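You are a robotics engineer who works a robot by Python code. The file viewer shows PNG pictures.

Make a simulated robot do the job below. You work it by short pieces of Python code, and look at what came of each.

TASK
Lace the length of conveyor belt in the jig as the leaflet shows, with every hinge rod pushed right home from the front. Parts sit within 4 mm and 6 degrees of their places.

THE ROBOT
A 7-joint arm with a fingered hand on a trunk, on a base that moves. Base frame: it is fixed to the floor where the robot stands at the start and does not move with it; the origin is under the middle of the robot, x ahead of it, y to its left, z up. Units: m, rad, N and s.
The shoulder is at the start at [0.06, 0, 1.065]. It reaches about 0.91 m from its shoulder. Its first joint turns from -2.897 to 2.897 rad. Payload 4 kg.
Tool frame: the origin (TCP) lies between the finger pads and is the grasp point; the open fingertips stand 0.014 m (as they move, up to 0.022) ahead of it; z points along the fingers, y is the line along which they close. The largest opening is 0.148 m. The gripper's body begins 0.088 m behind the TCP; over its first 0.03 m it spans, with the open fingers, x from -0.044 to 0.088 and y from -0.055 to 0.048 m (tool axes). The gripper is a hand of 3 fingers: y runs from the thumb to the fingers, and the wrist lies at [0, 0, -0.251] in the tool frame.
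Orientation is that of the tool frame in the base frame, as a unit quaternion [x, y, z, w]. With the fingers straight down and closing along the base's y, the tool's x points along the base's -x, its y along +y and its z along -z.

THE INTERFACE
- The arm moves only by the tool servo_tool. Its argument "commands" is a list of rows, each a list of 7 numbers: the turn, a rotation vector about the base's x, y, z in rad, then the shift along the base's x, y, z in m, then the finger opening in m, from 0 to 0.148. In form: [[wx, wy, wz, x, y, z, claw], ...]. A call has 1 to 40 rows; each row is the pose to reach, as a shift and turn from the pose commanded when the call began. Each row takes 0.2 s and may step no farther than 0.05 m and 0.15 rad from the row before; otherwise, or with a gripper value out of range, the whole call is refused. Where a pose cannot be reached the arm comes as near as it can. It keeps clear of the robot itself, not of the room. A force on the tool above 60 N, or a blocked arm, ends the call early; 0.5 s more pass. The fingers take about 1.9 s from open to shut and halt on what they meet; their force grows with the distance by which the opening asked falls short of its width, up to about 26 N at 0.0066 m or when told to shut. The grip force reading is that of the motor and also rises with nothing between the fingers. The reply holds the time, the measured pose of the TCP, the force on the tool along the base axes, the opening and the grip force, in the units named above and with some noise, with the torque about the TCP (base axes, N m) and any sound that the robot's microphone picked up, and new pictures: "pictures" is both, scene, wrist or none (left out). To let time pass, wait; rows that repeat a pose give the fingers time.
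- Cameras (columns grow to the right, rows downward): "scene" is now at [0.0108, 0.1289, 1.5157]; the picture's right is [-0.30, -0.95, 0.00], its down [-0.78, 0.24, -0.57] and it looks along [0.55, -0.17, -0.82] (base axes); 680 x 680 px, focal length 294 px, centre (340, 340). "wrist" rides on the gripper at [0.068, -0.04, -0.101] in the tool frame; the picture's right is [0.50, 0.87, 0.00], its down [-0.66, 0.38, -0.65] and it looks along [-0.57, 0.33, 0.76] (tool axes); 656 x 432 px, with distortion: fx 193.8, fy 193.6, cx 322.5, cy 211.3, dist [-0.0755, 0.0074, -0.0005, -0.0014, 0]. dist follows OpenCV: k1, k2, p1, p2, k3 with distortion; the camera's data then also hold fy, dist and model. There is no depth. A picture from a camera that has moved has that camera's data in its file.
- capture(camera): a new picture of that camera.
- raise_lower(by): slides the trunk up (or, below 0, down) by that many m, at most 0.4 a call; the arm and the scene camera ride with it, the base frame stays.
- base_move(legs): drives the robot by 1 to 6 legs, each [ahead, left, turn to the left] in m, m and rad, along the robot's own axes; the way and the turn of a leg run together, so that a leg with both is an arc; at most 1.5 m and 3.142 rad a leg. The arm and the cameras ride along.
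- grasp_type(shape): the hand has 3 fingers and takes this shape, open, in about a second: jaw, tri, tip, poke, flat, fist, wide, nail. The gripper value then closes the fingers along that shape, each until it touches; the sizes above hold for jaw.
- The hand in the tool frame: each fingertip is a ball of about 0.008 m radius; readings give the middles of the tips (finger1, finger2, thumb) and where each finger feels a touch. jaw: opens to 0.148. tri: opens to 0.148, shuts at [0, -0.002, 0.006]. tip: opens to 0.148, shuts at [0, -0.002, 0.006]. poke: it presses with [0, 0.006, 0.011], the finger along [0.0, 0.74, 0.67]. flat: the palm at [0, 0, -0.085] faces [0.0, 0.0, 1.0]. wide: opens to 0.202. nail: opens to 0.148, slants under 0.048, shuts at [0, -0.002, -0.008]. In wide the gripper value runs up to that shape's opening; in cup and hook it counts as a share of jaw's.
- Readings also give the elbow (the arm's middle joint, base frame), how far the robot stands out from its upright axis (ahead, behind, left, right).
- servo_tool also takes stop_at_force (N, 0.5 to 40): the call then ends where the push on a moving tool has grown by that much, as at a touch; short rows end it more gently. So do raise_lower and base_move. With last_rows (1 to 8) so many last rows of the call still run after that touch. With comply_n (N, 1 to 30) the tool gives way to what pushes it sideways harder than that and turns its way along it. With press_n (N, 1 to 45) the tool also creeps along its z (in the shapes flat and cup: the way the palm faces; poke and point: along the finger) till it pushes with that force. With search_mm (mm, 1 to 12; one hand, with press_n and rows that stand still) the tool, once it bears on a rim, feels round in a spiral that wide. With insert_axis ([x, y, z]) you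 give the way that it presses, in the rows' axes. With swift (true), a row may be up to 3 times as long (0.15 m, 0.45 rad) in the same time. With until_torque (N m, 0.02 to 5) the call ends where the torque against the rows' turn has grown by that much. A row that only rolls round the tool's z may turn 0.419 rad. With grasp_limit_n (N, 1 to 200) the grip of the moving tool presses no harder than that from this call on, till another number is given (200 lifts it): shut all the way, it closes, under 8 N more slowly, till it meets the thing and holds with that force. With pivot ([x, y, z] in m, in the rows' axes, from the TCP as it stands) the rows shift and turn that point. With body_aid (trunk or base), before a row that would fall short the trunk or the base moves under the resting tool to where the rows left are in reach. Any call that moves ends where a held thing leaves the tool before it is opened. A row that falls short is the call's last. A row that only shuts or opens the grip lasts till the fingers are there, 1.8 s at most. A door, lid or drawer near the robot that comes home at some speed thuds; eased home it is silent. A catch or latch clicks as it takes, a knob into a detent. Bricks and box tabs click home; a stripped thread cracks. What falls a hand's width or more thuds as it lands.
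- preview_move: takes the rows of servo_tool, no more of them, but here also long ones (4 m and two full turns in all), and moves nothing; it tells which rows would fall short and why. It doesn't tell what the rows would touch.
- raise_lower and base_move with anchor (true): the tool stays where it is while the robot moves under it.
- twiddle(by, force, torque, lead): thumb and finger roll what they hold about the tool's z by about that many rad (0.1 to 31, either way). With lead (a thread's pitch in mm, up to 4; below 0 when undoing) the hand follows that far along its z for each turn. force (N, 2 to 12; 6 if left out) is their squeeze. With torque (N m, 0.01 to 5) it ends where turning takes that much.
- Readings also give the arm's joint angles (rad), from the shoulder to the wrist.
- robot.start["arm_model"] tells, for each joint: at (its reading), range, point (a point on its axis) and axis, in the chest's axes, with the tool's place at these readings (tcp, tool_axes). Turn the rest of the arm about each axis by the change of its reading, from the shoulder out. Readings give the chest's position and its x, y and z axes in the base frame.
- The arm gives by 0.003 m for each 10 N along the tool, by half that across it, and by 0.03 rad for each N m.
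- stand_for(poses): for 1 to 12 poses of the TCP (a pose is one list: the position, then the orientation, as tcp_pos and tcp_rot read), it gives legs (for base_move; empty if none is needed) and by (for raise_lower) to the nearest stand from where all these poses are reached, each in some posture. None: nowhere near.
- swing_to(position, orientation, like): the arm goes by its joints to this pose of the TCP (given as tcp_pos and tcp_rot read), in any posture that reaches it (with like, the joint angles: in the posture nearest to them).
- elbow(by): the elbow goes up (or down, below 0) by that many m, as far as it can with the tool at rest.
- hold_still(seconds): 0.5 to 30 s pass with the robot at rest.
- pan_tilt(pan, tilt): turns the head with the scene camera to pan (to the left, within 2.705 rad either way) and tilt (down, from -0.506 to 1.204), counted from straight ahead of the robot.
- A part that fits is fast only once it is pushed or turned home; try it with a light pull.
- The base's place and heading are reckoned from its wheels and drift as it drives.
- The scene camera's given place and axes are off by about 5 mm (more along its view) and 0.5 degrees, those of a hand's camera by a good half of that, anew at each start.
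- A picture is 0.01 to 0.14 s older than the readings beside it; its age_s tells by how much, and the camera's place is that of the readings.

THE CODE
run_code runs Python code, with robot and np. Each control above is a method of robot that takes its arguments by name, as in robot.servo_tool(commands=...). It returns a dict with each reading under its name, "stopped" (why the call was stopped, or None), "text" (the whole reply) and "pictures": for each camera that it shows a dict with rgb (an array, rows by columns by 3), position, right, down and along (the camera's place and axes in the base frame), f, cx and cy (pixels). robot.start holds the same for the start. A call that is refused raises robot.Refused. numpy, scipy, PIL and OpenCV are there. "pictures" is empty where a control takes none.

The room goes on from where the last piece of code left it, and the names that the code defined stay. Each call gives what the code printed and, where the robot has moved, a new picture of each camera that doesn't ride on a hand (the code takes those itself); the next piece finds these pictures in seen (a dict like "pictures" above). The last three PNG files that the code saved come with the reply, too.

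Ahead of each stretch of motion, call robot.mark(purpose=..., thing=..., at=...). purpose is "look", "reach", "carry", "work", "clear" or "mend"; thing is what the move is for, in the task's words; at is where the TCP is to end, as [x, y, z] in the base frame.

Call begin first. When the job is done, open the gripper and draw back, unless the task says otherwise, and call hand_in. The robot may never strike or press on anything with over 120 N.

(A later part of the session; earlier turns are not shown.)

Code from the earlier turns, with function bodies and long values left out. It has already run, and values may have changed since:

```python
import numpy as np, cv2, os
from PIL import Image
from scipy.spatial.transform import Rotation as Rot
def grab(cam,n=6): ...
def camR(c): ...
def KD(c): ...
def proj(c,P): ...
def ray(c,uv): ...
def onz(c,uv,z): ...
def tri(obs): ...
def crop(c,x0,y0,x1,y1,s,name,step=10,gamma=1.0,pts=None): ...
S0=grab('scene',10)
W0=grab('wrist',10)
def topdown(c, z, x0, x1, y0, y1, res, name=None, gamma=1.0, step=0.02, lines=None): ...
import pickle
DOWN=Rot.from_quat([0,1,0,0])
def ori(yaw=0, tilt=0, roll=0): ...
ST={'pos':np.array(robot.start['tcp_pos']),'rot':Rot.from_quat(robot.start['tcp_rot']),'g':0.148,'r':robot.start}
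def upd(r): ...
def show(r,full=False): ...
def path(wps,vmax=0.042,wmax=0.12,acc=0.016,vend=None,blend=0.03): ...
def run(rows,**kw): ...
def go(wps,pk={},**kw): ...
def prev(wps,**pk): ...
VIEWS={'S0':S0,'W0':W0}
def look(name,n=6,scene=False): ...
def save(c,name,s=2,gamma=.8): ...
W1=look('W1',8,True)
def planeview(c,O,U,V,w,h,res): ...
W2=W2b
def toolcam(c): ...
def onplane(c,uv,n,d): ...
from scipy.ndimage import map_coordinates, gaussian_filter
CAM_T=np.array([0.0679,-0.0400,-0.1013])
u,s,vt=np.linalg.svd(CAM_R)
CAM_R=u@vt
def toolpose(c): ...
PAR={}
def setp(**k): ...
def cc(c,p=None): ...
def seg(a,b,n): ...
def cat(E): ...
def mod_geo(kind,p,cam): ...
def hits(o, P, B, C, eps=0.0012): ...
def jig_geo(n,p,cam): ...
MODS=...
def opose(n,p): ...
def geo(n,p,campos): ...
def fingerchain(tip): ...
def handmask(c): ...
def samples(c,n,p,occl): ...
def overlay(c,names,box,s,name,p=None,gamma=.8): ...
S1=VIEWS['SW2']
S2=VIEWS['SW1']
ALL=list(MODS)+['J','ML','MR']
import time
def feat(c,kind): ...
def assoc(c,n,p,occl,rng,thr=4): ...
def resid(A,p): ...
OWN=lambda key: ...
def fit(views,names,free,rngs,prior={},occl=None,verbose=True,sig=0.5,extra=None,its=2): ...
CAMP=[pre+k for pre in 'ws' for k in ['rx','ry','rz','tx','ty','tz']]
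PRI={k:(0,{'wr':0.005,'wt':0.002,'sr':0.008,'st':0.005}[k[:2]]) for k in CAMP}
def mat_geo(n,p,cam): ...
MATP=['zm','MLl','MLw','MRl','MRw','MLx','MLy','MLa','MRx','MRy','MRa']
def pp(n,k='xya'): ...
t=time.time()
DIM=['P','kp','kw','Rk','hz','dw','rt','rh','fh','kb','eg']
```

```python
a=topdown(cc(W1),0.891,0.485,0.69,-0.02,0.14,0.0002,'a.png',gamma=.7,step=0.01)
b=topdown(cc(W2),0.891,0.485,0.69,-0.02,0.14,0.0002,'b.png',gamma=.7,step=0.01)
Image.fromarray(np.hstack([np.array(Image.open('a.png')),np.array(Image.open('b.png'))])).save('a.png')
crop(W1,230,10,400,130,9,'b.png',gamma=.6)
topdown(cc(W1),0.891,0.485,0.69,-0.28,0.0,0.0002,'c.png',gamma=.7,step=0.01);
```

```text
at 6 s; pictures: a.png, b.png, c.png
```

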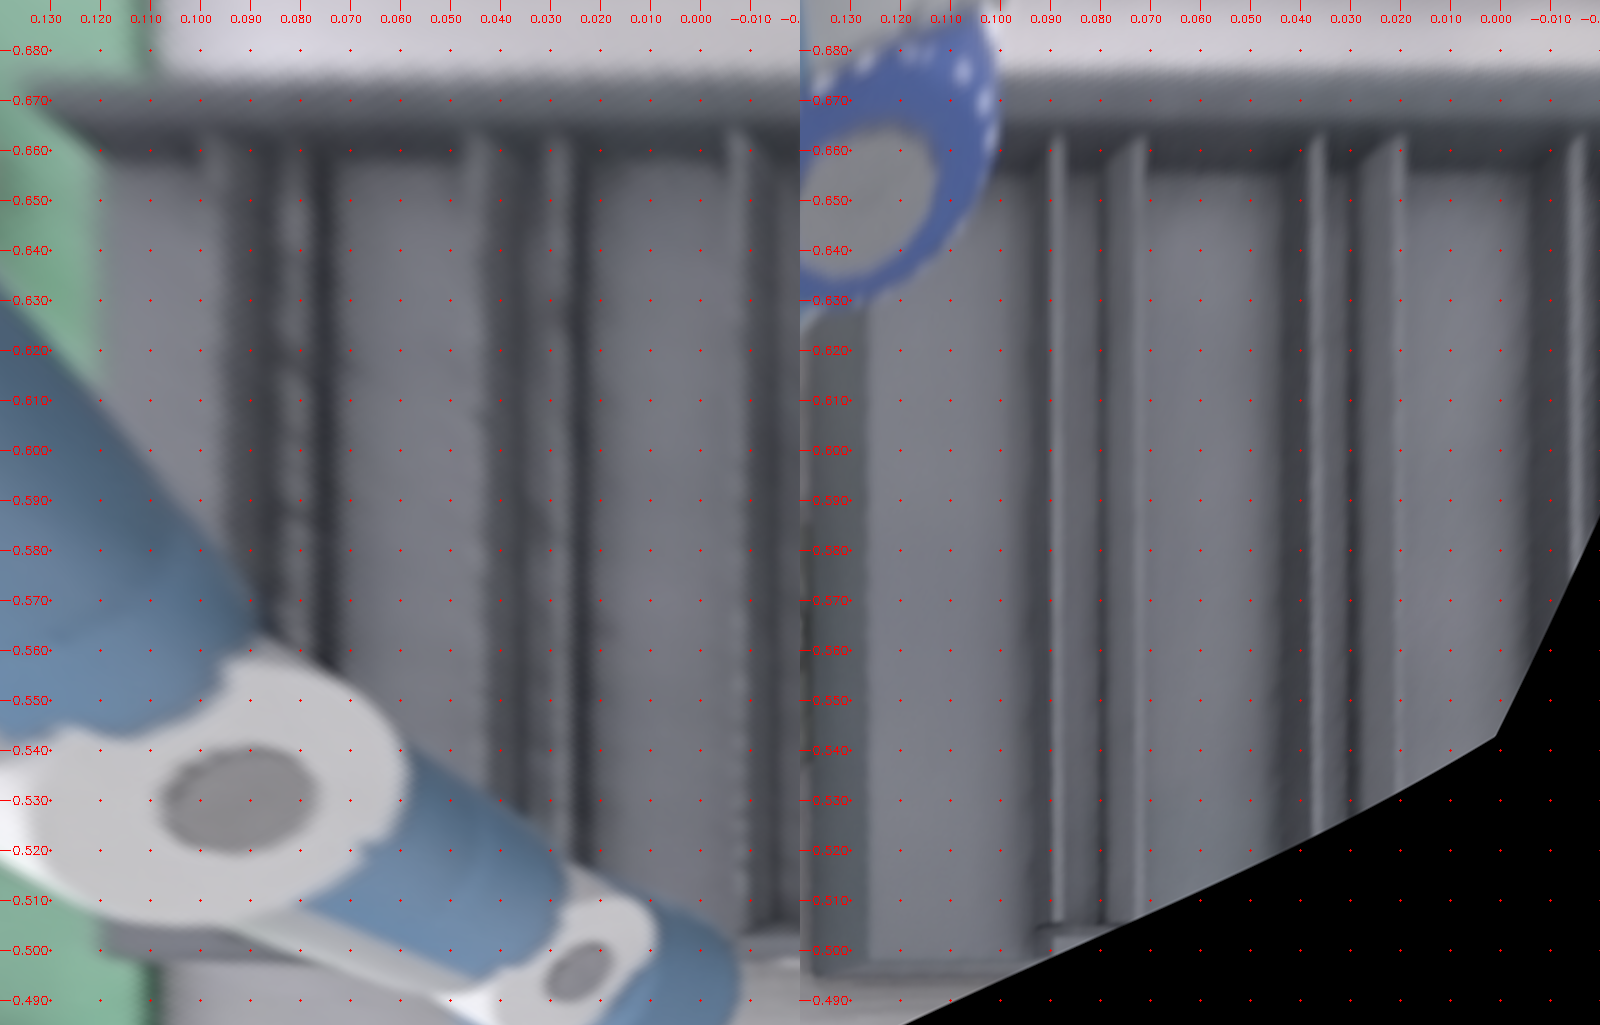

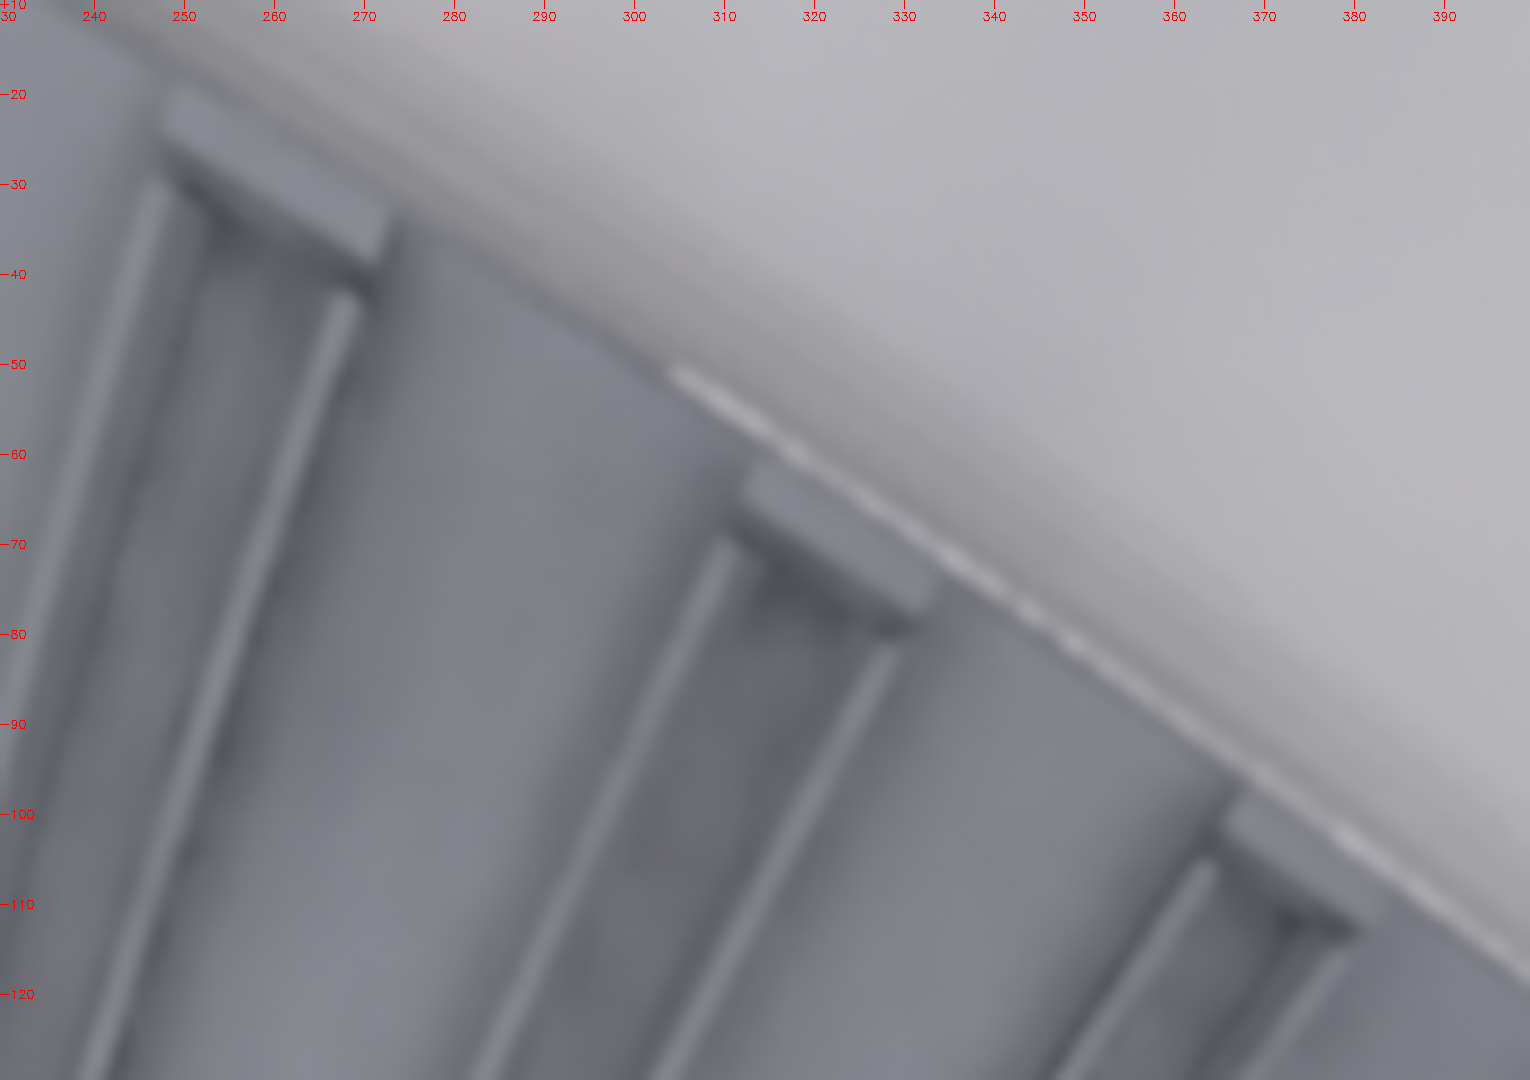

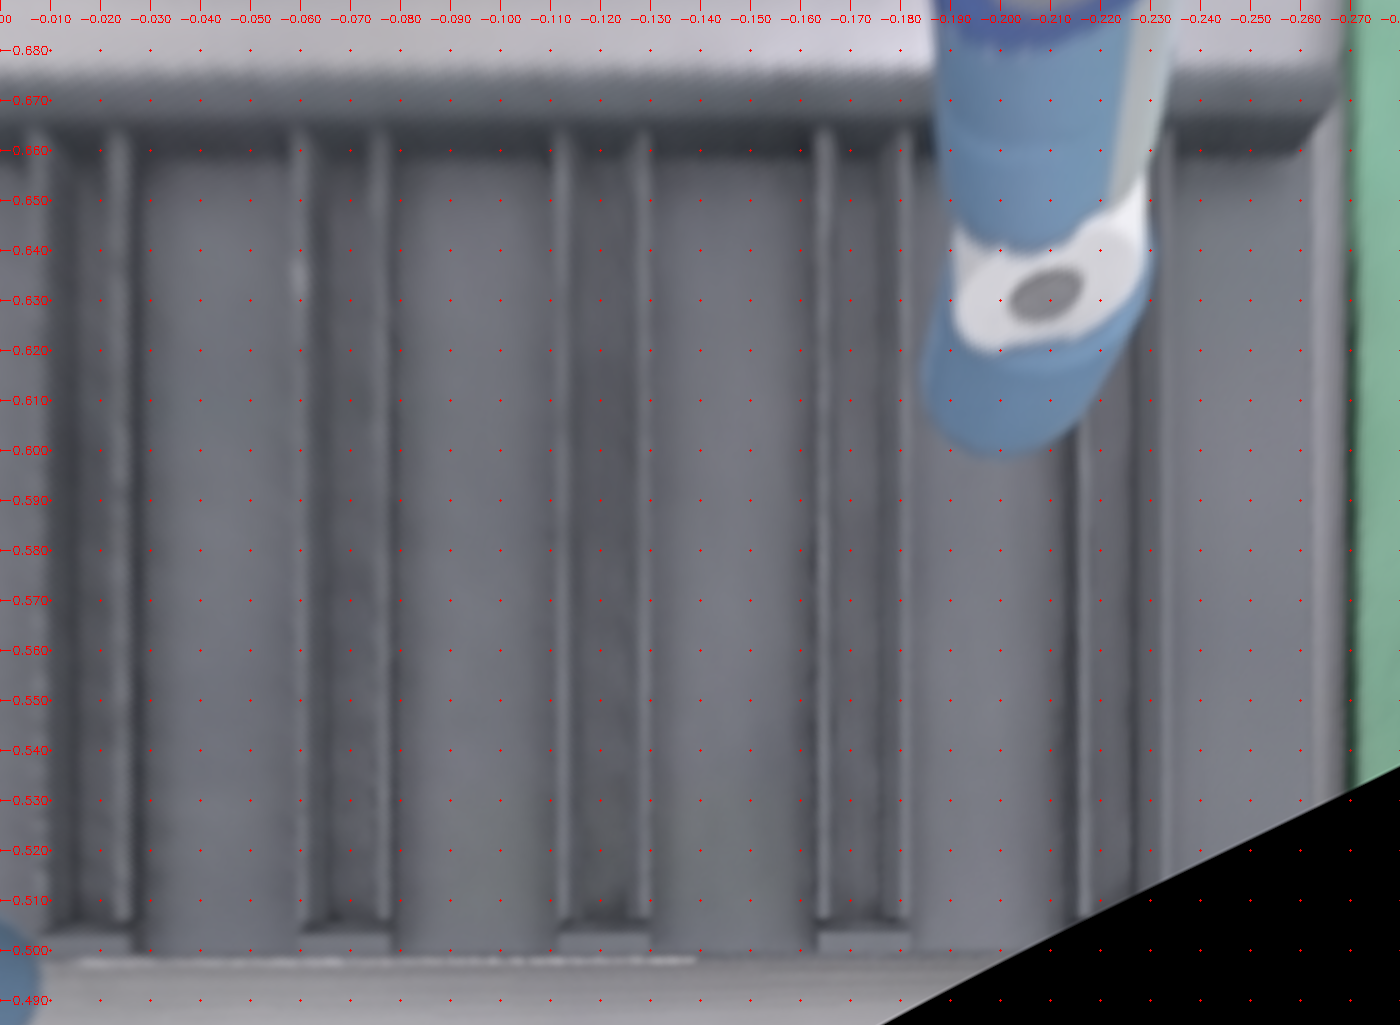

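```python
setp(P=0.0508,kp=0.0254,Jx=0.583,Jy=-0.0695,Jz=0.888,Ja=0.,jw=0.194,jf=0.085,jb=0.077,jbt=0.007,jbh=0.011,jro=0.0095,jri=0.0068,jrh=0.007,jsf=0.0795,jst=0.004,jsh=0.010,jh=0.038,jsi=0.0045,jsz=0.003,jbz=0.007)
def jig_geo(n,p,cam):
    w,f,b=p['jw'],p['jf'],p['jb']; bb=b+p['jbt']; bh=p['jbh']; h=p['jh']; E=[]
    B=[((-f,-w,-h),(bb,w,0)),((b,-w,0),(bb,w,p['jbz'])),((b+0.003,-w,0),(bb,w,bh))]
    E+=[seg((-f,-w*1.2,0),(-f,w*1.2,0),36),seg((-f,-w,-h),(-f,w,-h),30),seg((bb,-w*1.2,bh),(bb,w*1.2,bh),36)]
    for s in (1,-1):
        E+=[seg((-f,s*w,0),(b,s*w,0),20),seg((-f,s*w,0),(-f,s*w,-h),5)]
    for i in range(8):
        y=(3.5-i)*p['P']; E+=[seg((b,y-0.012,0),(b,y+0.012,0),4),seg((b,y-0.012,p['jbz']),(b,y+0.012,p['jbz']),4)]
    for i in range(7):
        y=(3-i)*p['P']; sf=p['jsf']; ro=p['jro']
        for s in (1,-1):
            E.append(seg((-sf,y+s*ro,p['jrh']),(b,y+s*ro,p['jrh']),14))
            E.append(seg((-sf,y+s*p['jri'],p['jrh']),(b,y+s*p['jri'],p['jrh']),14))
            B.append(((-sf,y+min(s*ro,s*p['jri']),0),(b,y+max(s*ro,s*p['jri']),p['jrh'])))
            E.append(seg((-sf,y+s*ro,p['jsh']),(-sf-p['jst'],y+s*ro,p['jsh']),2))
        E.append(seg((-sf,y-ro,p['jsh']),(-sf,y+ro,p['jsh']),6)); B.append(((-sf-p['jst'],y-ro,0),(-sf,y+ro,p['jsh'])))
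    return (*cat(E),B,[])
JD=['jw','jf','jbt','jbh','jro','jri','jrh','jsf','jsh','jh','jbz']
PRI.update({k:(PAR[k],0.002) for k in JD})
As=fit([W1,W2,W0,S0],['J'],pp('J','xyza')+JD,[2.5,2,1.5,1.5],PRI,occl=['J'])
overlay(W2,['J'],(0,0,260,230),5,'a.png',gamma=.6); overlay(W1,['J'],(110,0,500,280),4,'b.png',gamma=.6)
```

```text
n 1945 of 2048 median |r| 0.32
Jx 583.52(0.54)  Jy -69.93(0.10)  Jz 887.46(0.36)  Ja 0.22°(0.08)  jw 195.08(0.22)  jf 84.96(0.57)  jbt 7.53(1.43)  jbh 10.59(1.28)  jro 8.72(0.13)  jri 7.04(0.12)  jrh 6.74(0.37)  jsf 80.57(0.58)  jsh 8.91(0.80)  jh 38.95(1.27)  jbz 9.69(0.65)
at 6 s; pictures: a.png, b.png
```

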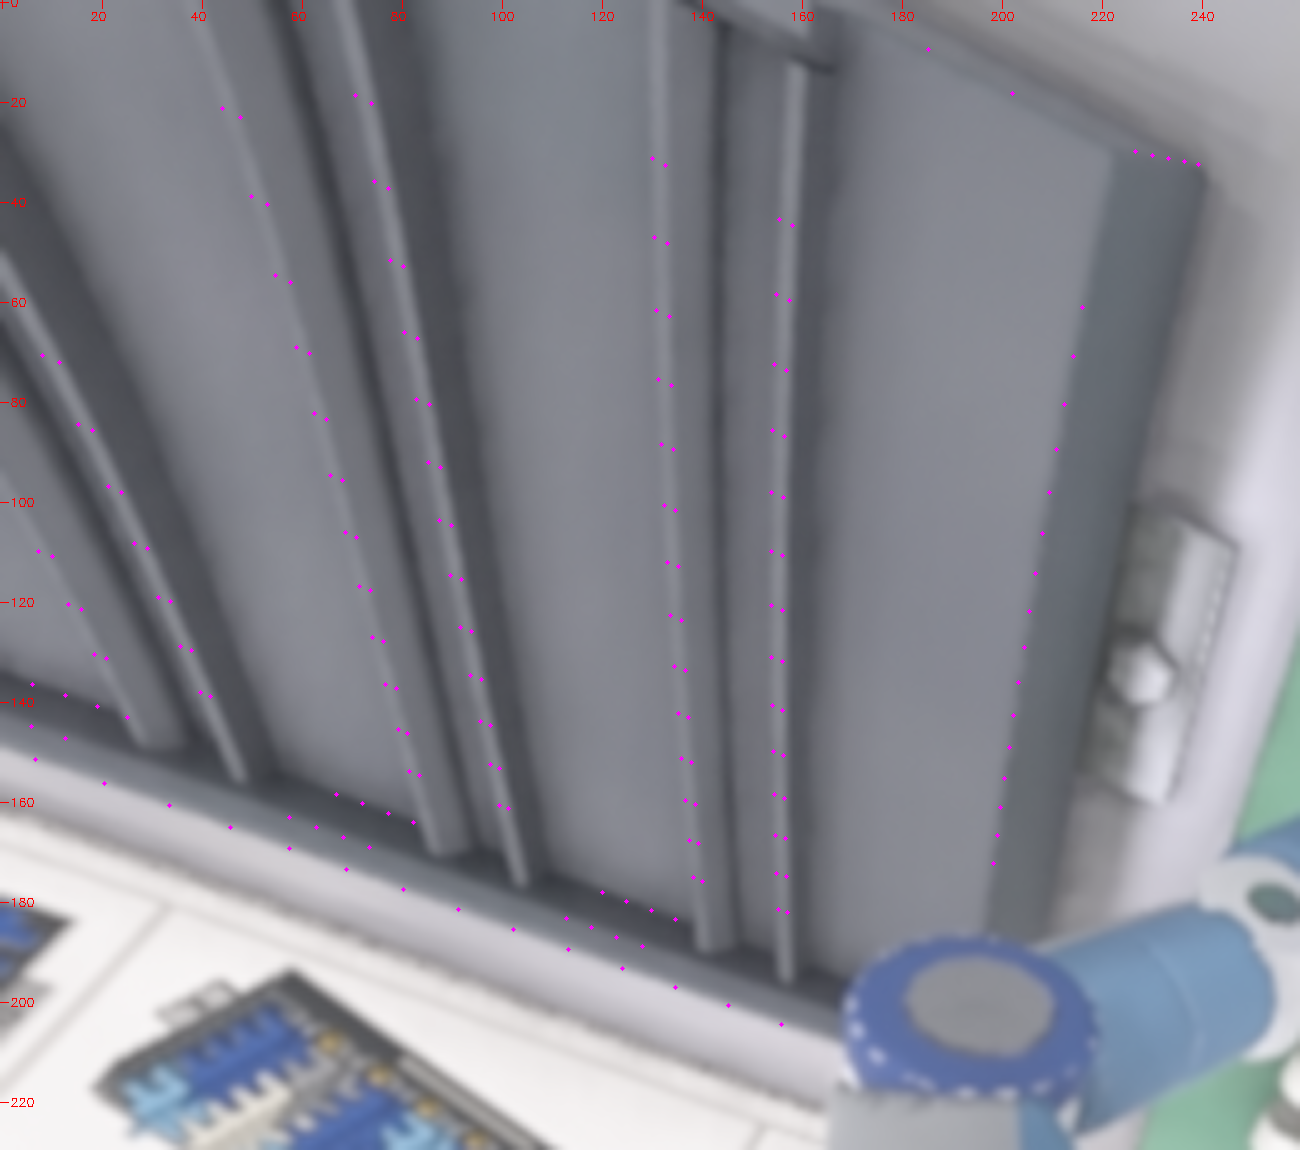

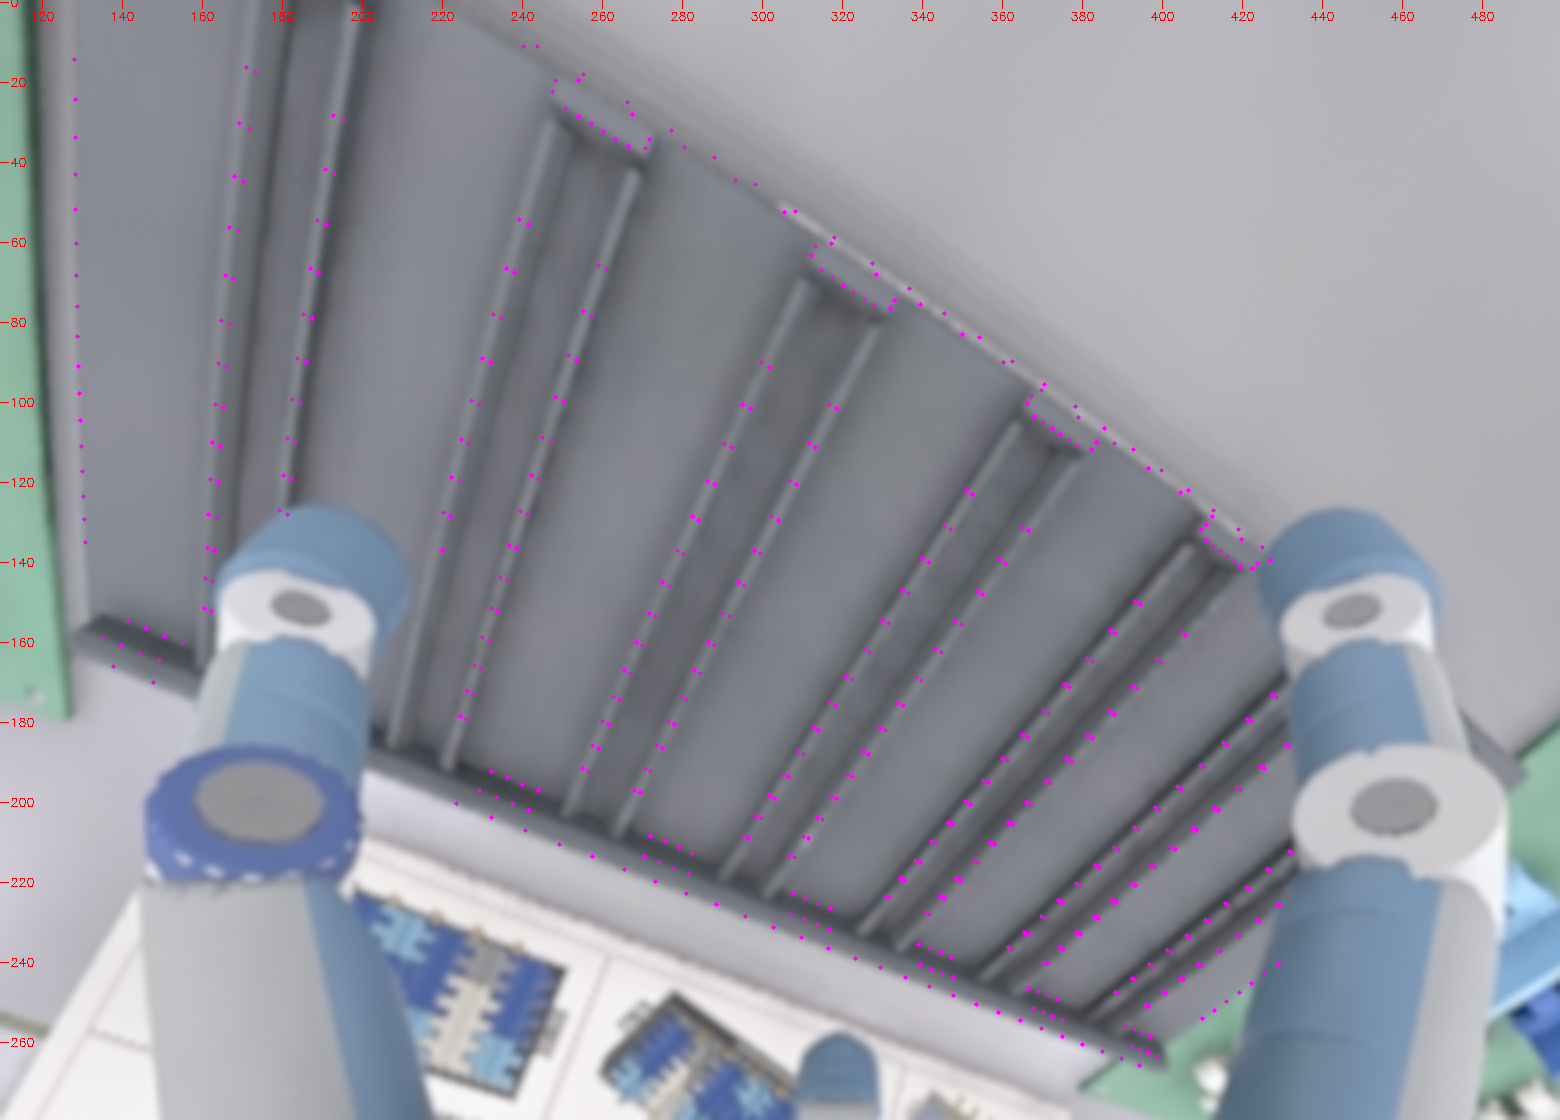

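```python
def sync():
    c=robot.capture(camera='wrist')['pictures']['wrist']; ST['pos'],ST['rot']=toolpose(c); return ST['pos'],ST['rot']
def eul(R): return (R*DOWN.inv()).as_euler('ZXY',degrees=True)*[1,1,-1]
ST['cmd']=(np.array([0.5486,0.2225,0.9472]),ori(-2,0))
def run(rows,quiet=False,**kw):
    r=robot.servo_tool(commands=rows,**kw); ST['g']=rows[-1][6]; upd(r); sync()
    cp,cR=ST['cmd']; l=np.array(rows[-1]); ST['cmd']=(cp+l[3:6],Rot.from_rotvec(l[:3])*cR)
    if r['stopped'] or any(k in kw for k in('press_n','comply_n')): ST['cmd']=(ST['pos'].copy(),ST['rot'])
    print('t',r['time_s'],'pos',ST['pos'],'ypr',np.round(eul(ST['rot']),2),'err',np.round((ST['pos']-ST['cmd'][0])*1e3,1),'F',r['contact_force'],'T',r['ft_torque'],'w',r['gripper_width'],'gf',r['grasp_force'],'stop',r['stopped'])
    known=('time_s','tcp_pos','tcp_rot','contact_force','ft_torque','gripper_width','grasp_force','shape','fingertips:','joint angles','joints allow','elbow','trunk travel','robot x','stands out','chest','head pan')
    for l in r['text'].split('\n'):
        if l and not l.startswith(known): print('   |',l)
    return r
def grip(g,**kw): return run([[0,0,0,0,0,0,g]],**kw)
def look(name,n=5,scene=False):
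    c=grab('wrist',n); c['tcp']=toolpose(c); c['tips']=np.array(ST['r']['fingertips']); c['stand']=ST.get('stand'); VIEWS[name]=c
    if scene:
        s=grab('scene',n); s['stand']=ST.get('stand'); VIEWS['S'+name]=s
    return c
def mpose(n):
    return opose(n,PAR)
sync(); print(ST['pos'],eul(ST['rot']))
t,R=mpose('L1'); ZD=PAR['hz']+PAR['Rk']
tg=t+R@np.array([0,0.004,ZD+0.0125+0.006]); print(tg)
robot.mark(purpose='reach',thing='short light-blue module for row 1',at=tg.tolist())
r=go([(tg,ori(np.degrees(PAR['L1a'])),0.04)],pk=dict(vmax=0.02,acc=0.008))
print(r['fingertips'])
c=look('W3'); overlay(c,['L1','W2','D5','D2'],(150,60,500,340),4,'a.png')
```

```text
[0.5491 0.2233 0.9463] [-1.8017  0.174  -0.1746]
[0.5515 0.2319 0.8887]
t 7.5 pos [0.5511 0.2319 0.8879] ypr [ 0.38 -0.    0.02] err [ 0.1  0.8 -1.6] F [-0.7, -0.9, 0.1] T [-0.05, -0.02, -0.02] w 0.0387 gf 0.2 stop None
[[0.0243, 0.0146, 0.006], [-0.0246, 0.0142, 0.0056], [0.0008, -0.0277, 0.0054]]
at 8 s; pictures: scene, a.png
```

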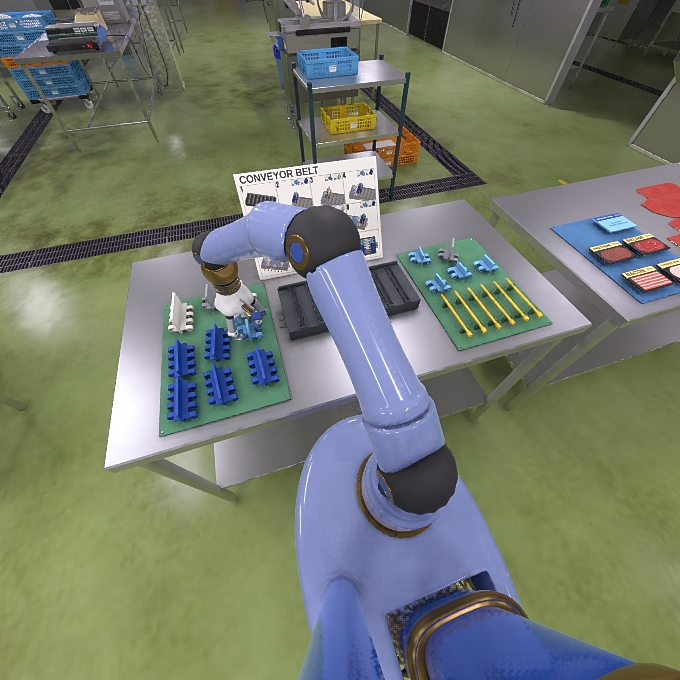

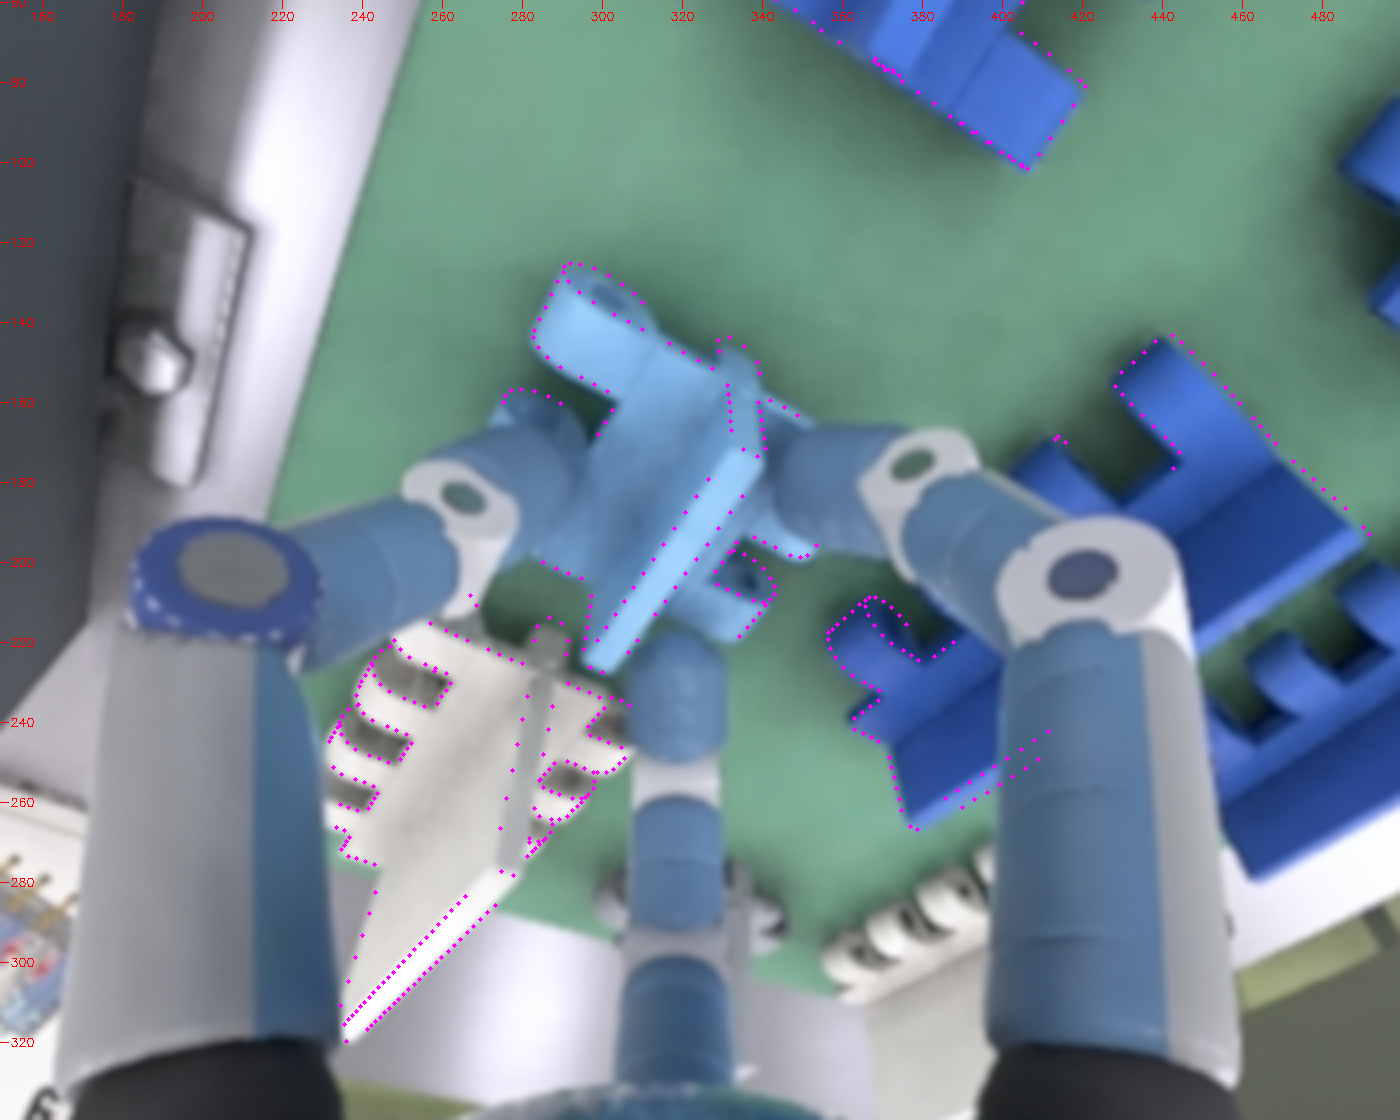

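```python
W3=VIEWS['W3']
robot.mark(purpose='reach',thing='short light-blue module for row 1',at=ST['pos'].tolist())
r=grip(0.0,grasp_limit_n=15); print(r['fingertips'])
c=look('W4'); overlay(c,['L1','W2','D5','D2'],(230,100,420,260),7,'a.png')
```

```text
t 9.2 pos [0.551  0.2321 0.8882] ypr [0.37 0.03 0.04] err [ 0.   0.9 -1.4] F [0.5, 0.3, 0.0] T [0.0, 0.0, 0.0] w 0.0058 gf 15.1 stop None
   | mean force: [-0.12, -0.18, 0.02]
   | touch: [[0.0085, -0.0001, 0.0057], [-0.012, 0.0015, 0.0063], [0.0, -0.005, 0.0068]]
[[0.0086, 0.0074, 0.0058], [-0.0113, 0.0068, 0.0073], [0.0009, -0.011, 0.0074]]
at 9 s; pictures: scene, a.png
```

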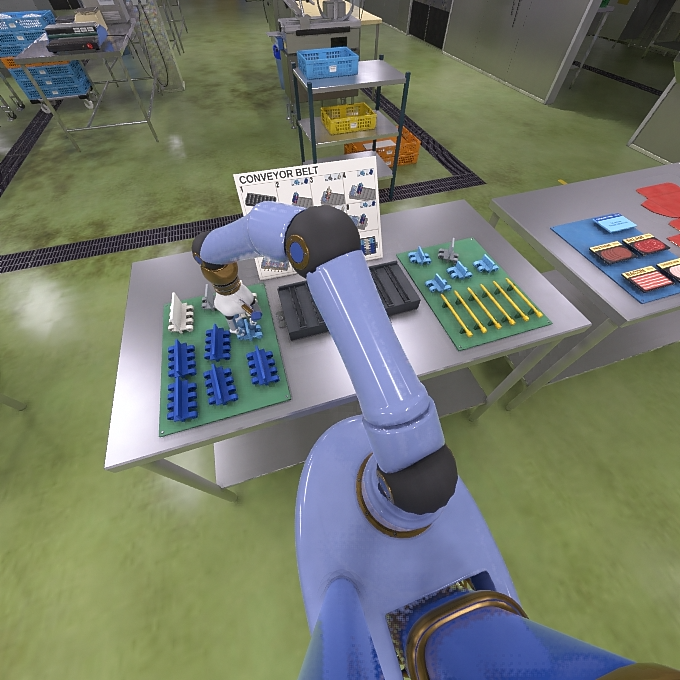

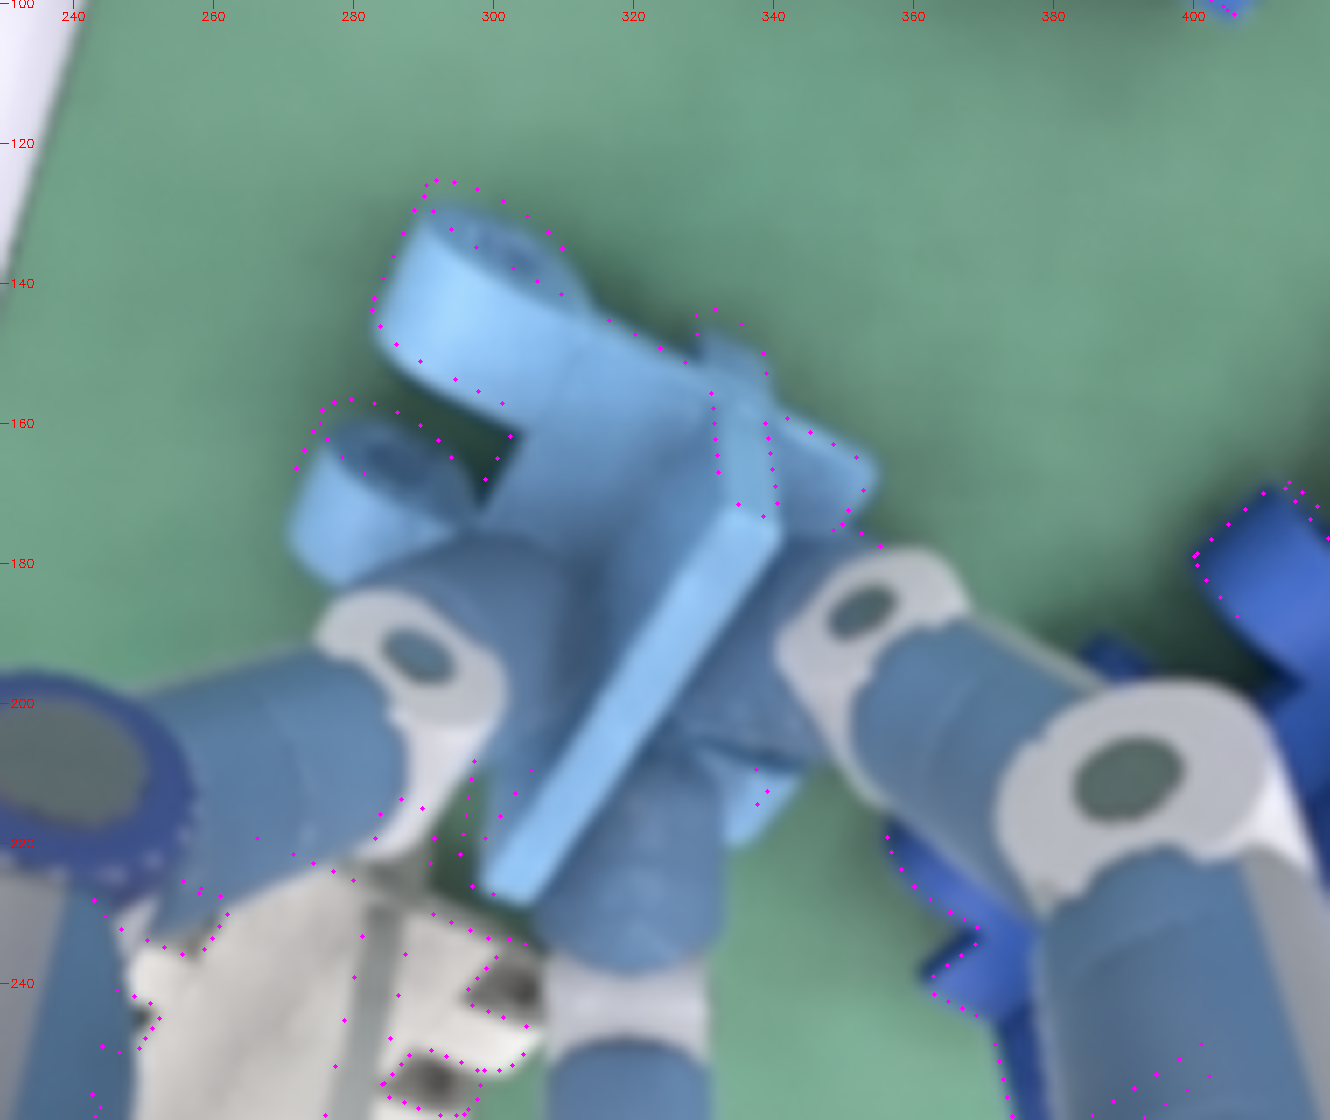

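```python
def segdist(o,P,a,b):
    # least distance between segments o->P[i] and a->b (sampled along a->b); also the depth there
    d=P-o; L=np.linalg.norm(d,axis=1); d=d/L[:,None]; S=a+(b-a)*np.linspace(0,1,21)[:,None]
    t=np.clip((S-o)@d.T,0,L[None]); D=np.linalg.norm(o+t[...,None]*d[None]-S[:,None],axis=2); return D,t,L
def fingerchain(tip):
    rr=np.hypot(tip[0],tip[1]); a=np.arctan2(tip[1],tip[0]); a=min([np.pi/6,5*np.pi/6,-np.pi/2],key=lambda b:abs(b-a)); e=np.array([np.cos(a),np.sin(a),0])
    kr=np.interp(rr,[0.008,0.03,0.082],[0.045,0.056,0.064]); kz=np.interp(rr,[0.008,0.03,0.082],[-0.042,-0.046,-0.052])
    return e*0.04+[0,0,-0.095],e*kr+[0,0,kz],np.array(tip)
def handblock(c,k,Pw):
    p,R=toolpose(c); o=R.inv().apply(cc(dict(c,stand=None))['position']-p)
    if c.get('stand'):
        s=c['stand']; Q=Rot.from_euler('z',PAR[s+'a']); Pw=Q.inv().apply(Pw-np.array([PAR[s+'x'],PAR[s+'y'],0]))
    P=R.inv().apply(Pw-p); out=np.zeros(len(P),bool)
    for tip in c['tips']:
        a,b,t=fingerchain(tip)
        for u,v,r0,r1 in ((a,b,0.013,0.014),(b,t,0.014,0.0095)):
            D,tt,L=segdist(o,P,u,v); out|=((D<np.linspace(r0,r1,21)[:,None])&(tt<L[None]-1e-4)).any(0)
    return out
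def handmask(c):
    m=np.zeros(c['rgb'].shape[:2],np.uint8)
    if 'dist' not in c:
        for poly in c.get('mask',[]): cv2.fillPoly(m,[np.array(poly,np.int32)],1)
    else: cv2.fillPoly(m,[np.array([(130,432),(150,360),(320,322),(480,350),(495,432)])],1)
    return m
def samples(c,n,p,occl):
    k=cc(c,p); t,R,cam,(P,T,B,C)=geo(n,p,k['position']); vis=~hits(cam,P,B,C); Pw=P@R.T+t
    for m in occl:
        if m==n or m[0]=='M': continue
        t2,R2=opose(m,p)
        if np.linalg.norm(t2-t)>0.3 and 'J' not in (m,n) and n[0]!='M': continue
        t2,R2,cam2,(_,_,B2,C2)=geo(m,p,k['position']); vis&=~hits(cam2,(Pw-t2)@R2,B2,C2)
    q=(Pw-k['position'])@camR(k).T; vis&=(q[:,2]>0.02)&(np.hypot(q[:,0],q[:,1])<2.6*q[:,2])
    uv=proj(k,Pw); tt=proj(k,Pw+1e-4*T@R.T)-uv; ln=np.linalg.norm(tt,axis=1)+1e-12; nr=np.c_[-tt[:,1],tt[:,0]]/ln[:,None]
    h,w=c['rgb'].shape[:2]; vis&=(uv[:,0]>4)&(uv[:,0]<w-5)&(uv[:,1]>4)&(uv[:,1]<h-5)
    if 'hm2' not in c: c['hm2']=handmask(c)
    ij=np.clip(np.nan_to_num(uv),0,[w-1,h-1]).astype(int); vis&=c['hm2'][ij[:,1],ij[:,0]]==0
    if 'dist' in c: vis&=~handblock(c,k,Pw)
    vis&=ln>0.25*1e-4*c['f']/np.linalg.norm(q,axis=1)
    return uv,nr,vis
src_keel=0
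def mod_geo(kind,p,cam):
    nk=4 if kind in 'DW' else 2; Lh=nk*p['kp']/2-p['eg']; zd=p['hz']+p['Rk']; zt=zd+(p['fh'] if kind in 'WG' else p['rh'])
    r=p['rt']/2; dw=p['dw']; Rk=p['Rk']; hz=p['hz']; kz=p['kz']; E=[]; 
    B=[((-Lh,-r,zd),(Lh,r,zt)),((-Lh,-dw,zd-p['dt']),(Lh,dw,zd)),((-Lh,-p['kb'],kz),(Lh,p['kb'],zd))]; C=[]
    for s in (1,-1):
        E.append(seg((-Lh,s*r,zt),(Lh,s*r,zt),6*nk)); E.append(seg((s*Lh,-r,zt),(s*Lh,r,zt),3))
        for q in (1,-1):
            E.append(seg((s*Lh,q*r,zd),(s*Lh,q*r,zt),6)); E.append(seg((s*Lh,q*r,zd),(s*Lh,q*dw,zd),5))
            E.append(seg((s*Lh,q*p['kb'],kz+0.001),(s*Lh,q*p['kb'],zd-p['dt']),2))
        E.append(seg((s*Lh,-p['kb'],kz),(s*Lh,p['kb'],kz),3))
        yh=s*p['P']/2
        for k in range(nk):
            xa=s*(Lh-k*p['kp']); xb=xa-s*p['kw']; xc=xa-s*p['kp'] if k<nk-1 else -s*Lh
            E.append(seg((xb,s*dw,zd),(xc,s*dw,zd),5))
            for x in (xa,xb):
                E.append(seg((x,s*dw,zd),(x,yh,zd),4))
                th=np.linspace(0.2,4.2,14)
                E.append((np.c_[np.full(14,x),yh+s*Rk*np.sin(th),hz+Rk*np.cos(th)],np.c_[np.zeros(14),s*np.cos(th),-np.sin(th)]))
            v=np.array([cam[1]-yh,cam[2]-hz]); dist=np.linalg.norm(v); a0=np.arctan2(v[1],v[0]); da=np.arccos(min(Rk/dist,1))
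            for a in (a0+da,a0-da):
                y,z=yh+Rk*np.cos(a),hz+Rk*np.sin(a); e=seg((xa,y,z),(xb,y,z),5)
                if s*np.cos(a)<0 and np.sin(a)>-0.3: e=(e[0]*[1,0,0]+[0,0,zd-0.002],e[1])
                E.append(e)
            lo,hi=min(xa,xb),max(xa,xb); C.append((lo,hi,yh,hz,Rk)); B.append(((lo,min(yh,s*dw),zd-p['dt']),(hi,max(yh,s*dw),zd)))
    return (*cat(E),B,C)
setp(kz=0.002)
NEAR=['L1','W2','D5','D2','D4','D3','L2','L3']
As=fit([W1,W2,W3,S0],NEAR,CAMP+['zm','kw','Rk','dw','rt','rh','fh','kb','eg','kz']+sum([pp(n) for n in NEAR],[]),[2,1.5],PRI,occl=ALL)
print('knuckle bottom',PAR['hz']-PAR['Rk'])
W4=VIEWS['W4']; bak=dict(PAR)
fit([W4],['L1'],pp('L1','xyzarp'),[4,3,2,1.5],occl=['L1']); overlay(W4,['L1'],(230,100,420,260),7,'a.png')
```

```text
n 5771 of 5883 median |r| 0.22
wrx 0.49°(0.06)  wry -0.26°(0.03)  wrz 0.26°(0.04)  wtx 3.47(1.57)  wty 1.11(1.66)  wtz 1.16(1.75)  srx 0.00°(0.17)  sry 0.13°(0.13)  srz -0.20°(0.07)  stx -4.02(2.42)  sty -0.31(2.84)  stz -3.79(2.03)  zm 852.46(1.88)  kw 12.08(0.09)  Rk 7.65(0.07)  dw 16.34(0.12)  rt 5.73(0.15)  rh 21.73(0.14)  fh 47.88(0.40)  kb 4.20(0.43)  eg 0.25(0.07)  kz 2.98(0.80)  L1x 552.32(1.55)  L1y 231.33(1.55)  L1a 0.71°(0.29)  W2x 657.14(1.57)  W2y 228.11(1.54)  W2a -3.09°(0.22)  D5x 429.84(1.57)  D5y 214.61(1.57)  D5a 3.05°(0.19)  D2x 536.80(1.56)  D2y 319.79(1.57)  D2a -5.18°(0.28)  D4x 408.36(1.58)  D4y 321.81(1.61)  D4a 6.74°(0.20)  D3x 395.51(1.58)  D3y 411.52(1.64)  D3a 0.60°(0.27)  L2x 694.38(1.61)  L2y -359.75(1.67)  L2a -9.45°(0.56)  L3x 556.81(1.61)  L3y -355.49(1.71)  L3a 2.69°(1.04)
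knuckle bottom 0.0026224698271232246
n 132 of 132 median |r| 0.20
L1x 552.79(0.56)  L1y 232.88(0.33)  L1z 0.03(0.78)  L1a 2.61°(0.48)  L1r -0.00°(0.59)  L1p -0.79°(0.81)
at 9 s; pictures: a.png
```

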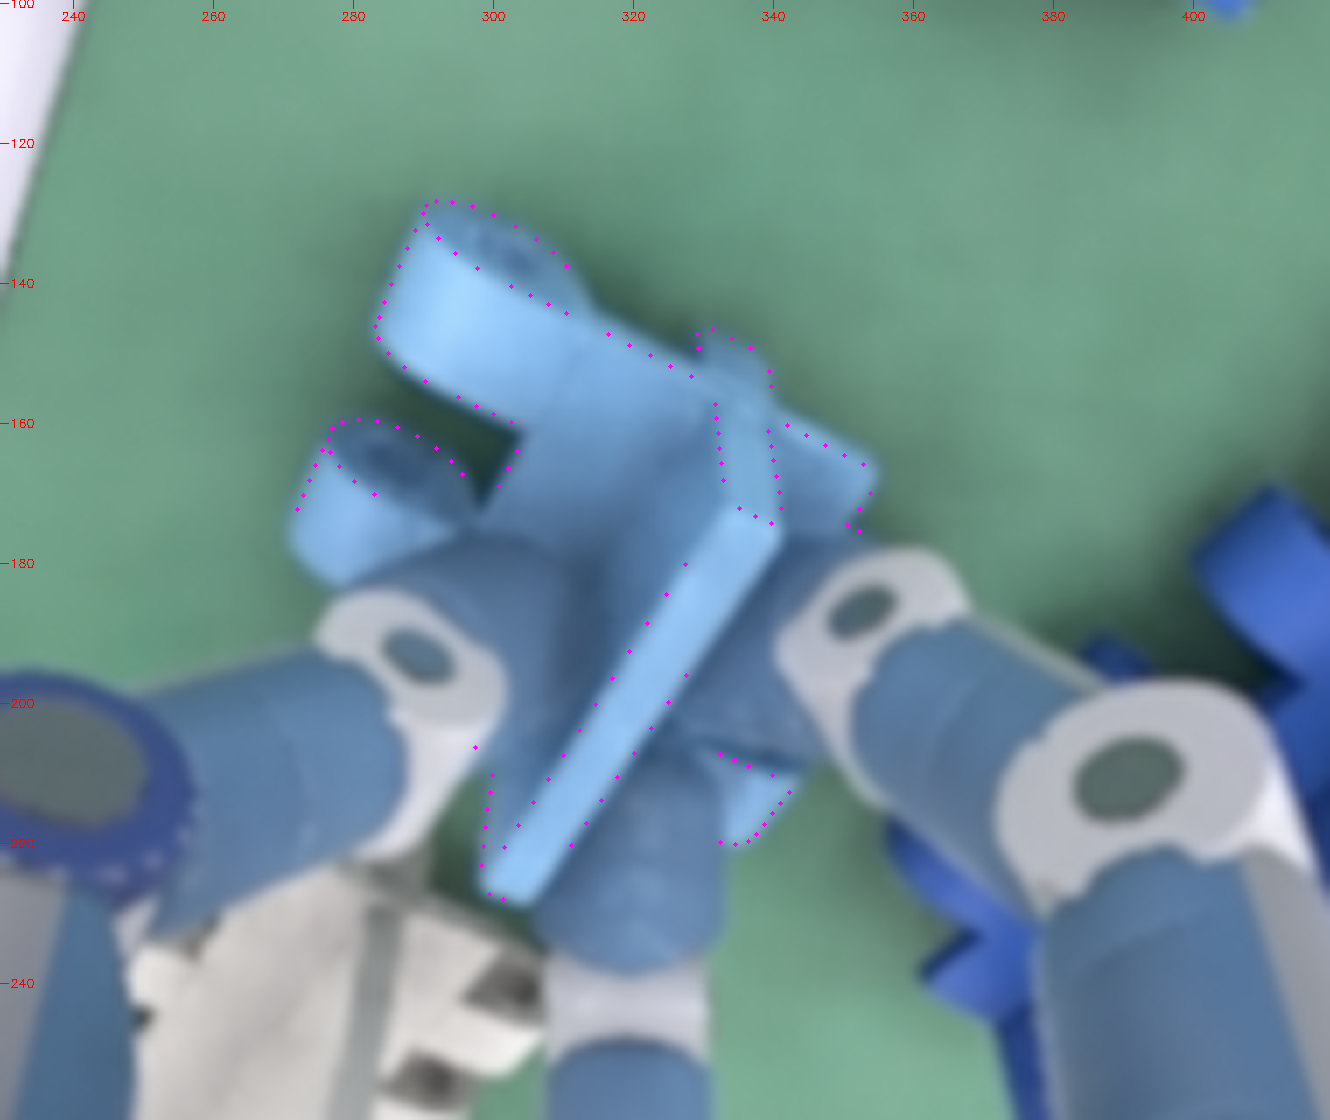

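```python
PAR.update(bak)
dz=PAR['hz']-PAR['Rk']; PAR['zm']+=dz; PAR['hz']=PAR['Rk']; PAR['kz']=0.0; setp(MLz=-dz,MRz=-dz)
PRI.update(wtx=(0.0005,0.0002),wty=(0.0,0.0002),wtz=(0.0005,0.0002))
for n in NEAR: PAR[n+'y']-=0.0031; PAR[n+'x']-=0.0007
setp(wtx=.0005,wty=0.,wtz=.0005)
t0=time.time()
As=fit([W0,W1,W2,W3,S0],list(MODS)+['J'],CAMP+['zm']+pp('J','xyza')+sum([pp(n) for n in MODS],[]),[2.5,1.5,1.5],PRI,occl=ALL)
print(time.time()-t0)
HOME={n:{k:PAR[k] for k in pp(n,'xyzarp')} for n in MODS}
fit([W4],['L1'],pp('L1','xyzarp'),[4,3,2,1.5],occl=['L1'])
def inhand(n,c):
    p,R=toolpose(c); t,Rm=opose(n,PAR); Rm=Rot.from_matrix(Rm)
    if c.get('stand'):
        s=c['stand']; Q=Rot.from_euler('z',PAR[s+'a']); p=Q.apply(p)+[PAR[s+'x'],PAR[s+'y'],0]; R=Q*R
    return R.inv().apply(t-p),R.inv()*Rm
H=inhand('L1',W4); print(H[0],(DOWN*H[1]).as_euler('ZYX',degrees=True))
pickle.dump(PAR,open('par.pk','wb'))
```

```text
n 11290 of 11870 median |r| 0.27
wrx 0.40°(0.03)  wry -0.28°(0.02)  wrz 0.23°(0.02)  wtx 0.57(0.20)  wty 0.03(0.20)  wtz 0.52(0.20)  srx 0.05°(0.13)  sry 0.22°(0.09)  srz -0.20°(0.05)  stx 0.36(1.46)  sty -1.72(2.04)  stz -2.89(0.70)  zm 854.99(0.25)  Jx 584.05(0.27)  Jy -69.83(0.24)  Jz 887.61(0.24)  Ja 0.20°(0.06)  W1x 663.46(0.48)  W1y 411.21(0.47)  W1a -2.69°(0.55)  G1x 693.93(0.68)  G1y 318.98(0.60)  G1a -6.15°(1.29)  W2x 656.85(0.36)  W2y 224.83(0.25)  W2a -3.11°(0.23)  L1x 552.30(0.26)  L1y 228.07(0.24)  L1a 0.74°(0.27)  D1x 513.32(0.31)  D1y 409.38(0.42)  D1a 1.87°(0.46)  D2x 536.87(0.26)  D2y 316.42(0.31)  D2a -5.20°(0.27)  D3x 395.63(0.26)  D3y 408.25(0.33)  D3a 0.51°(0.25)  D4x 408.45(0.24)  D4y 318.56(0.27)  D4a 6.69°(0.18)  D5x 429.95(0.23)  D5y 211.40(0.25)  D5a 3.08°(0.17)  L2x 693.91(0.45)  L2y -362.39(0.42)  L2a -9.37°(0.53)  G2x 684.81(1.06)  G2y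 -465.36(0.85)  G2a -33.79°(1.64)  L3x 556.55(0.40)  L3y -358.12(0.44)  L3a 2.36°(0.69)  L4x 600.73(0.85)  L4y -450.91(0.57)  L4a 1.43°(1.21)  L5x 596.32(1.70)  L5y -553.72(1.62)  L5a -8.29°(2.92)
31.0061194896698
n 141 of 141 median |r| 0.23
L1x 552.97(0.54)  L1y 229.69(0.30)  L1z -0.28(0.76)  L1a 2.58°(0.47)  L1r -0.05°(0.57)  L1p -0.68°(0.83)
[-0.0019 -0.0024  0.0335] [ 2.2096 -0.6388 -0.0743]
at 9 s; pictures: none, as the robot has not moved
```

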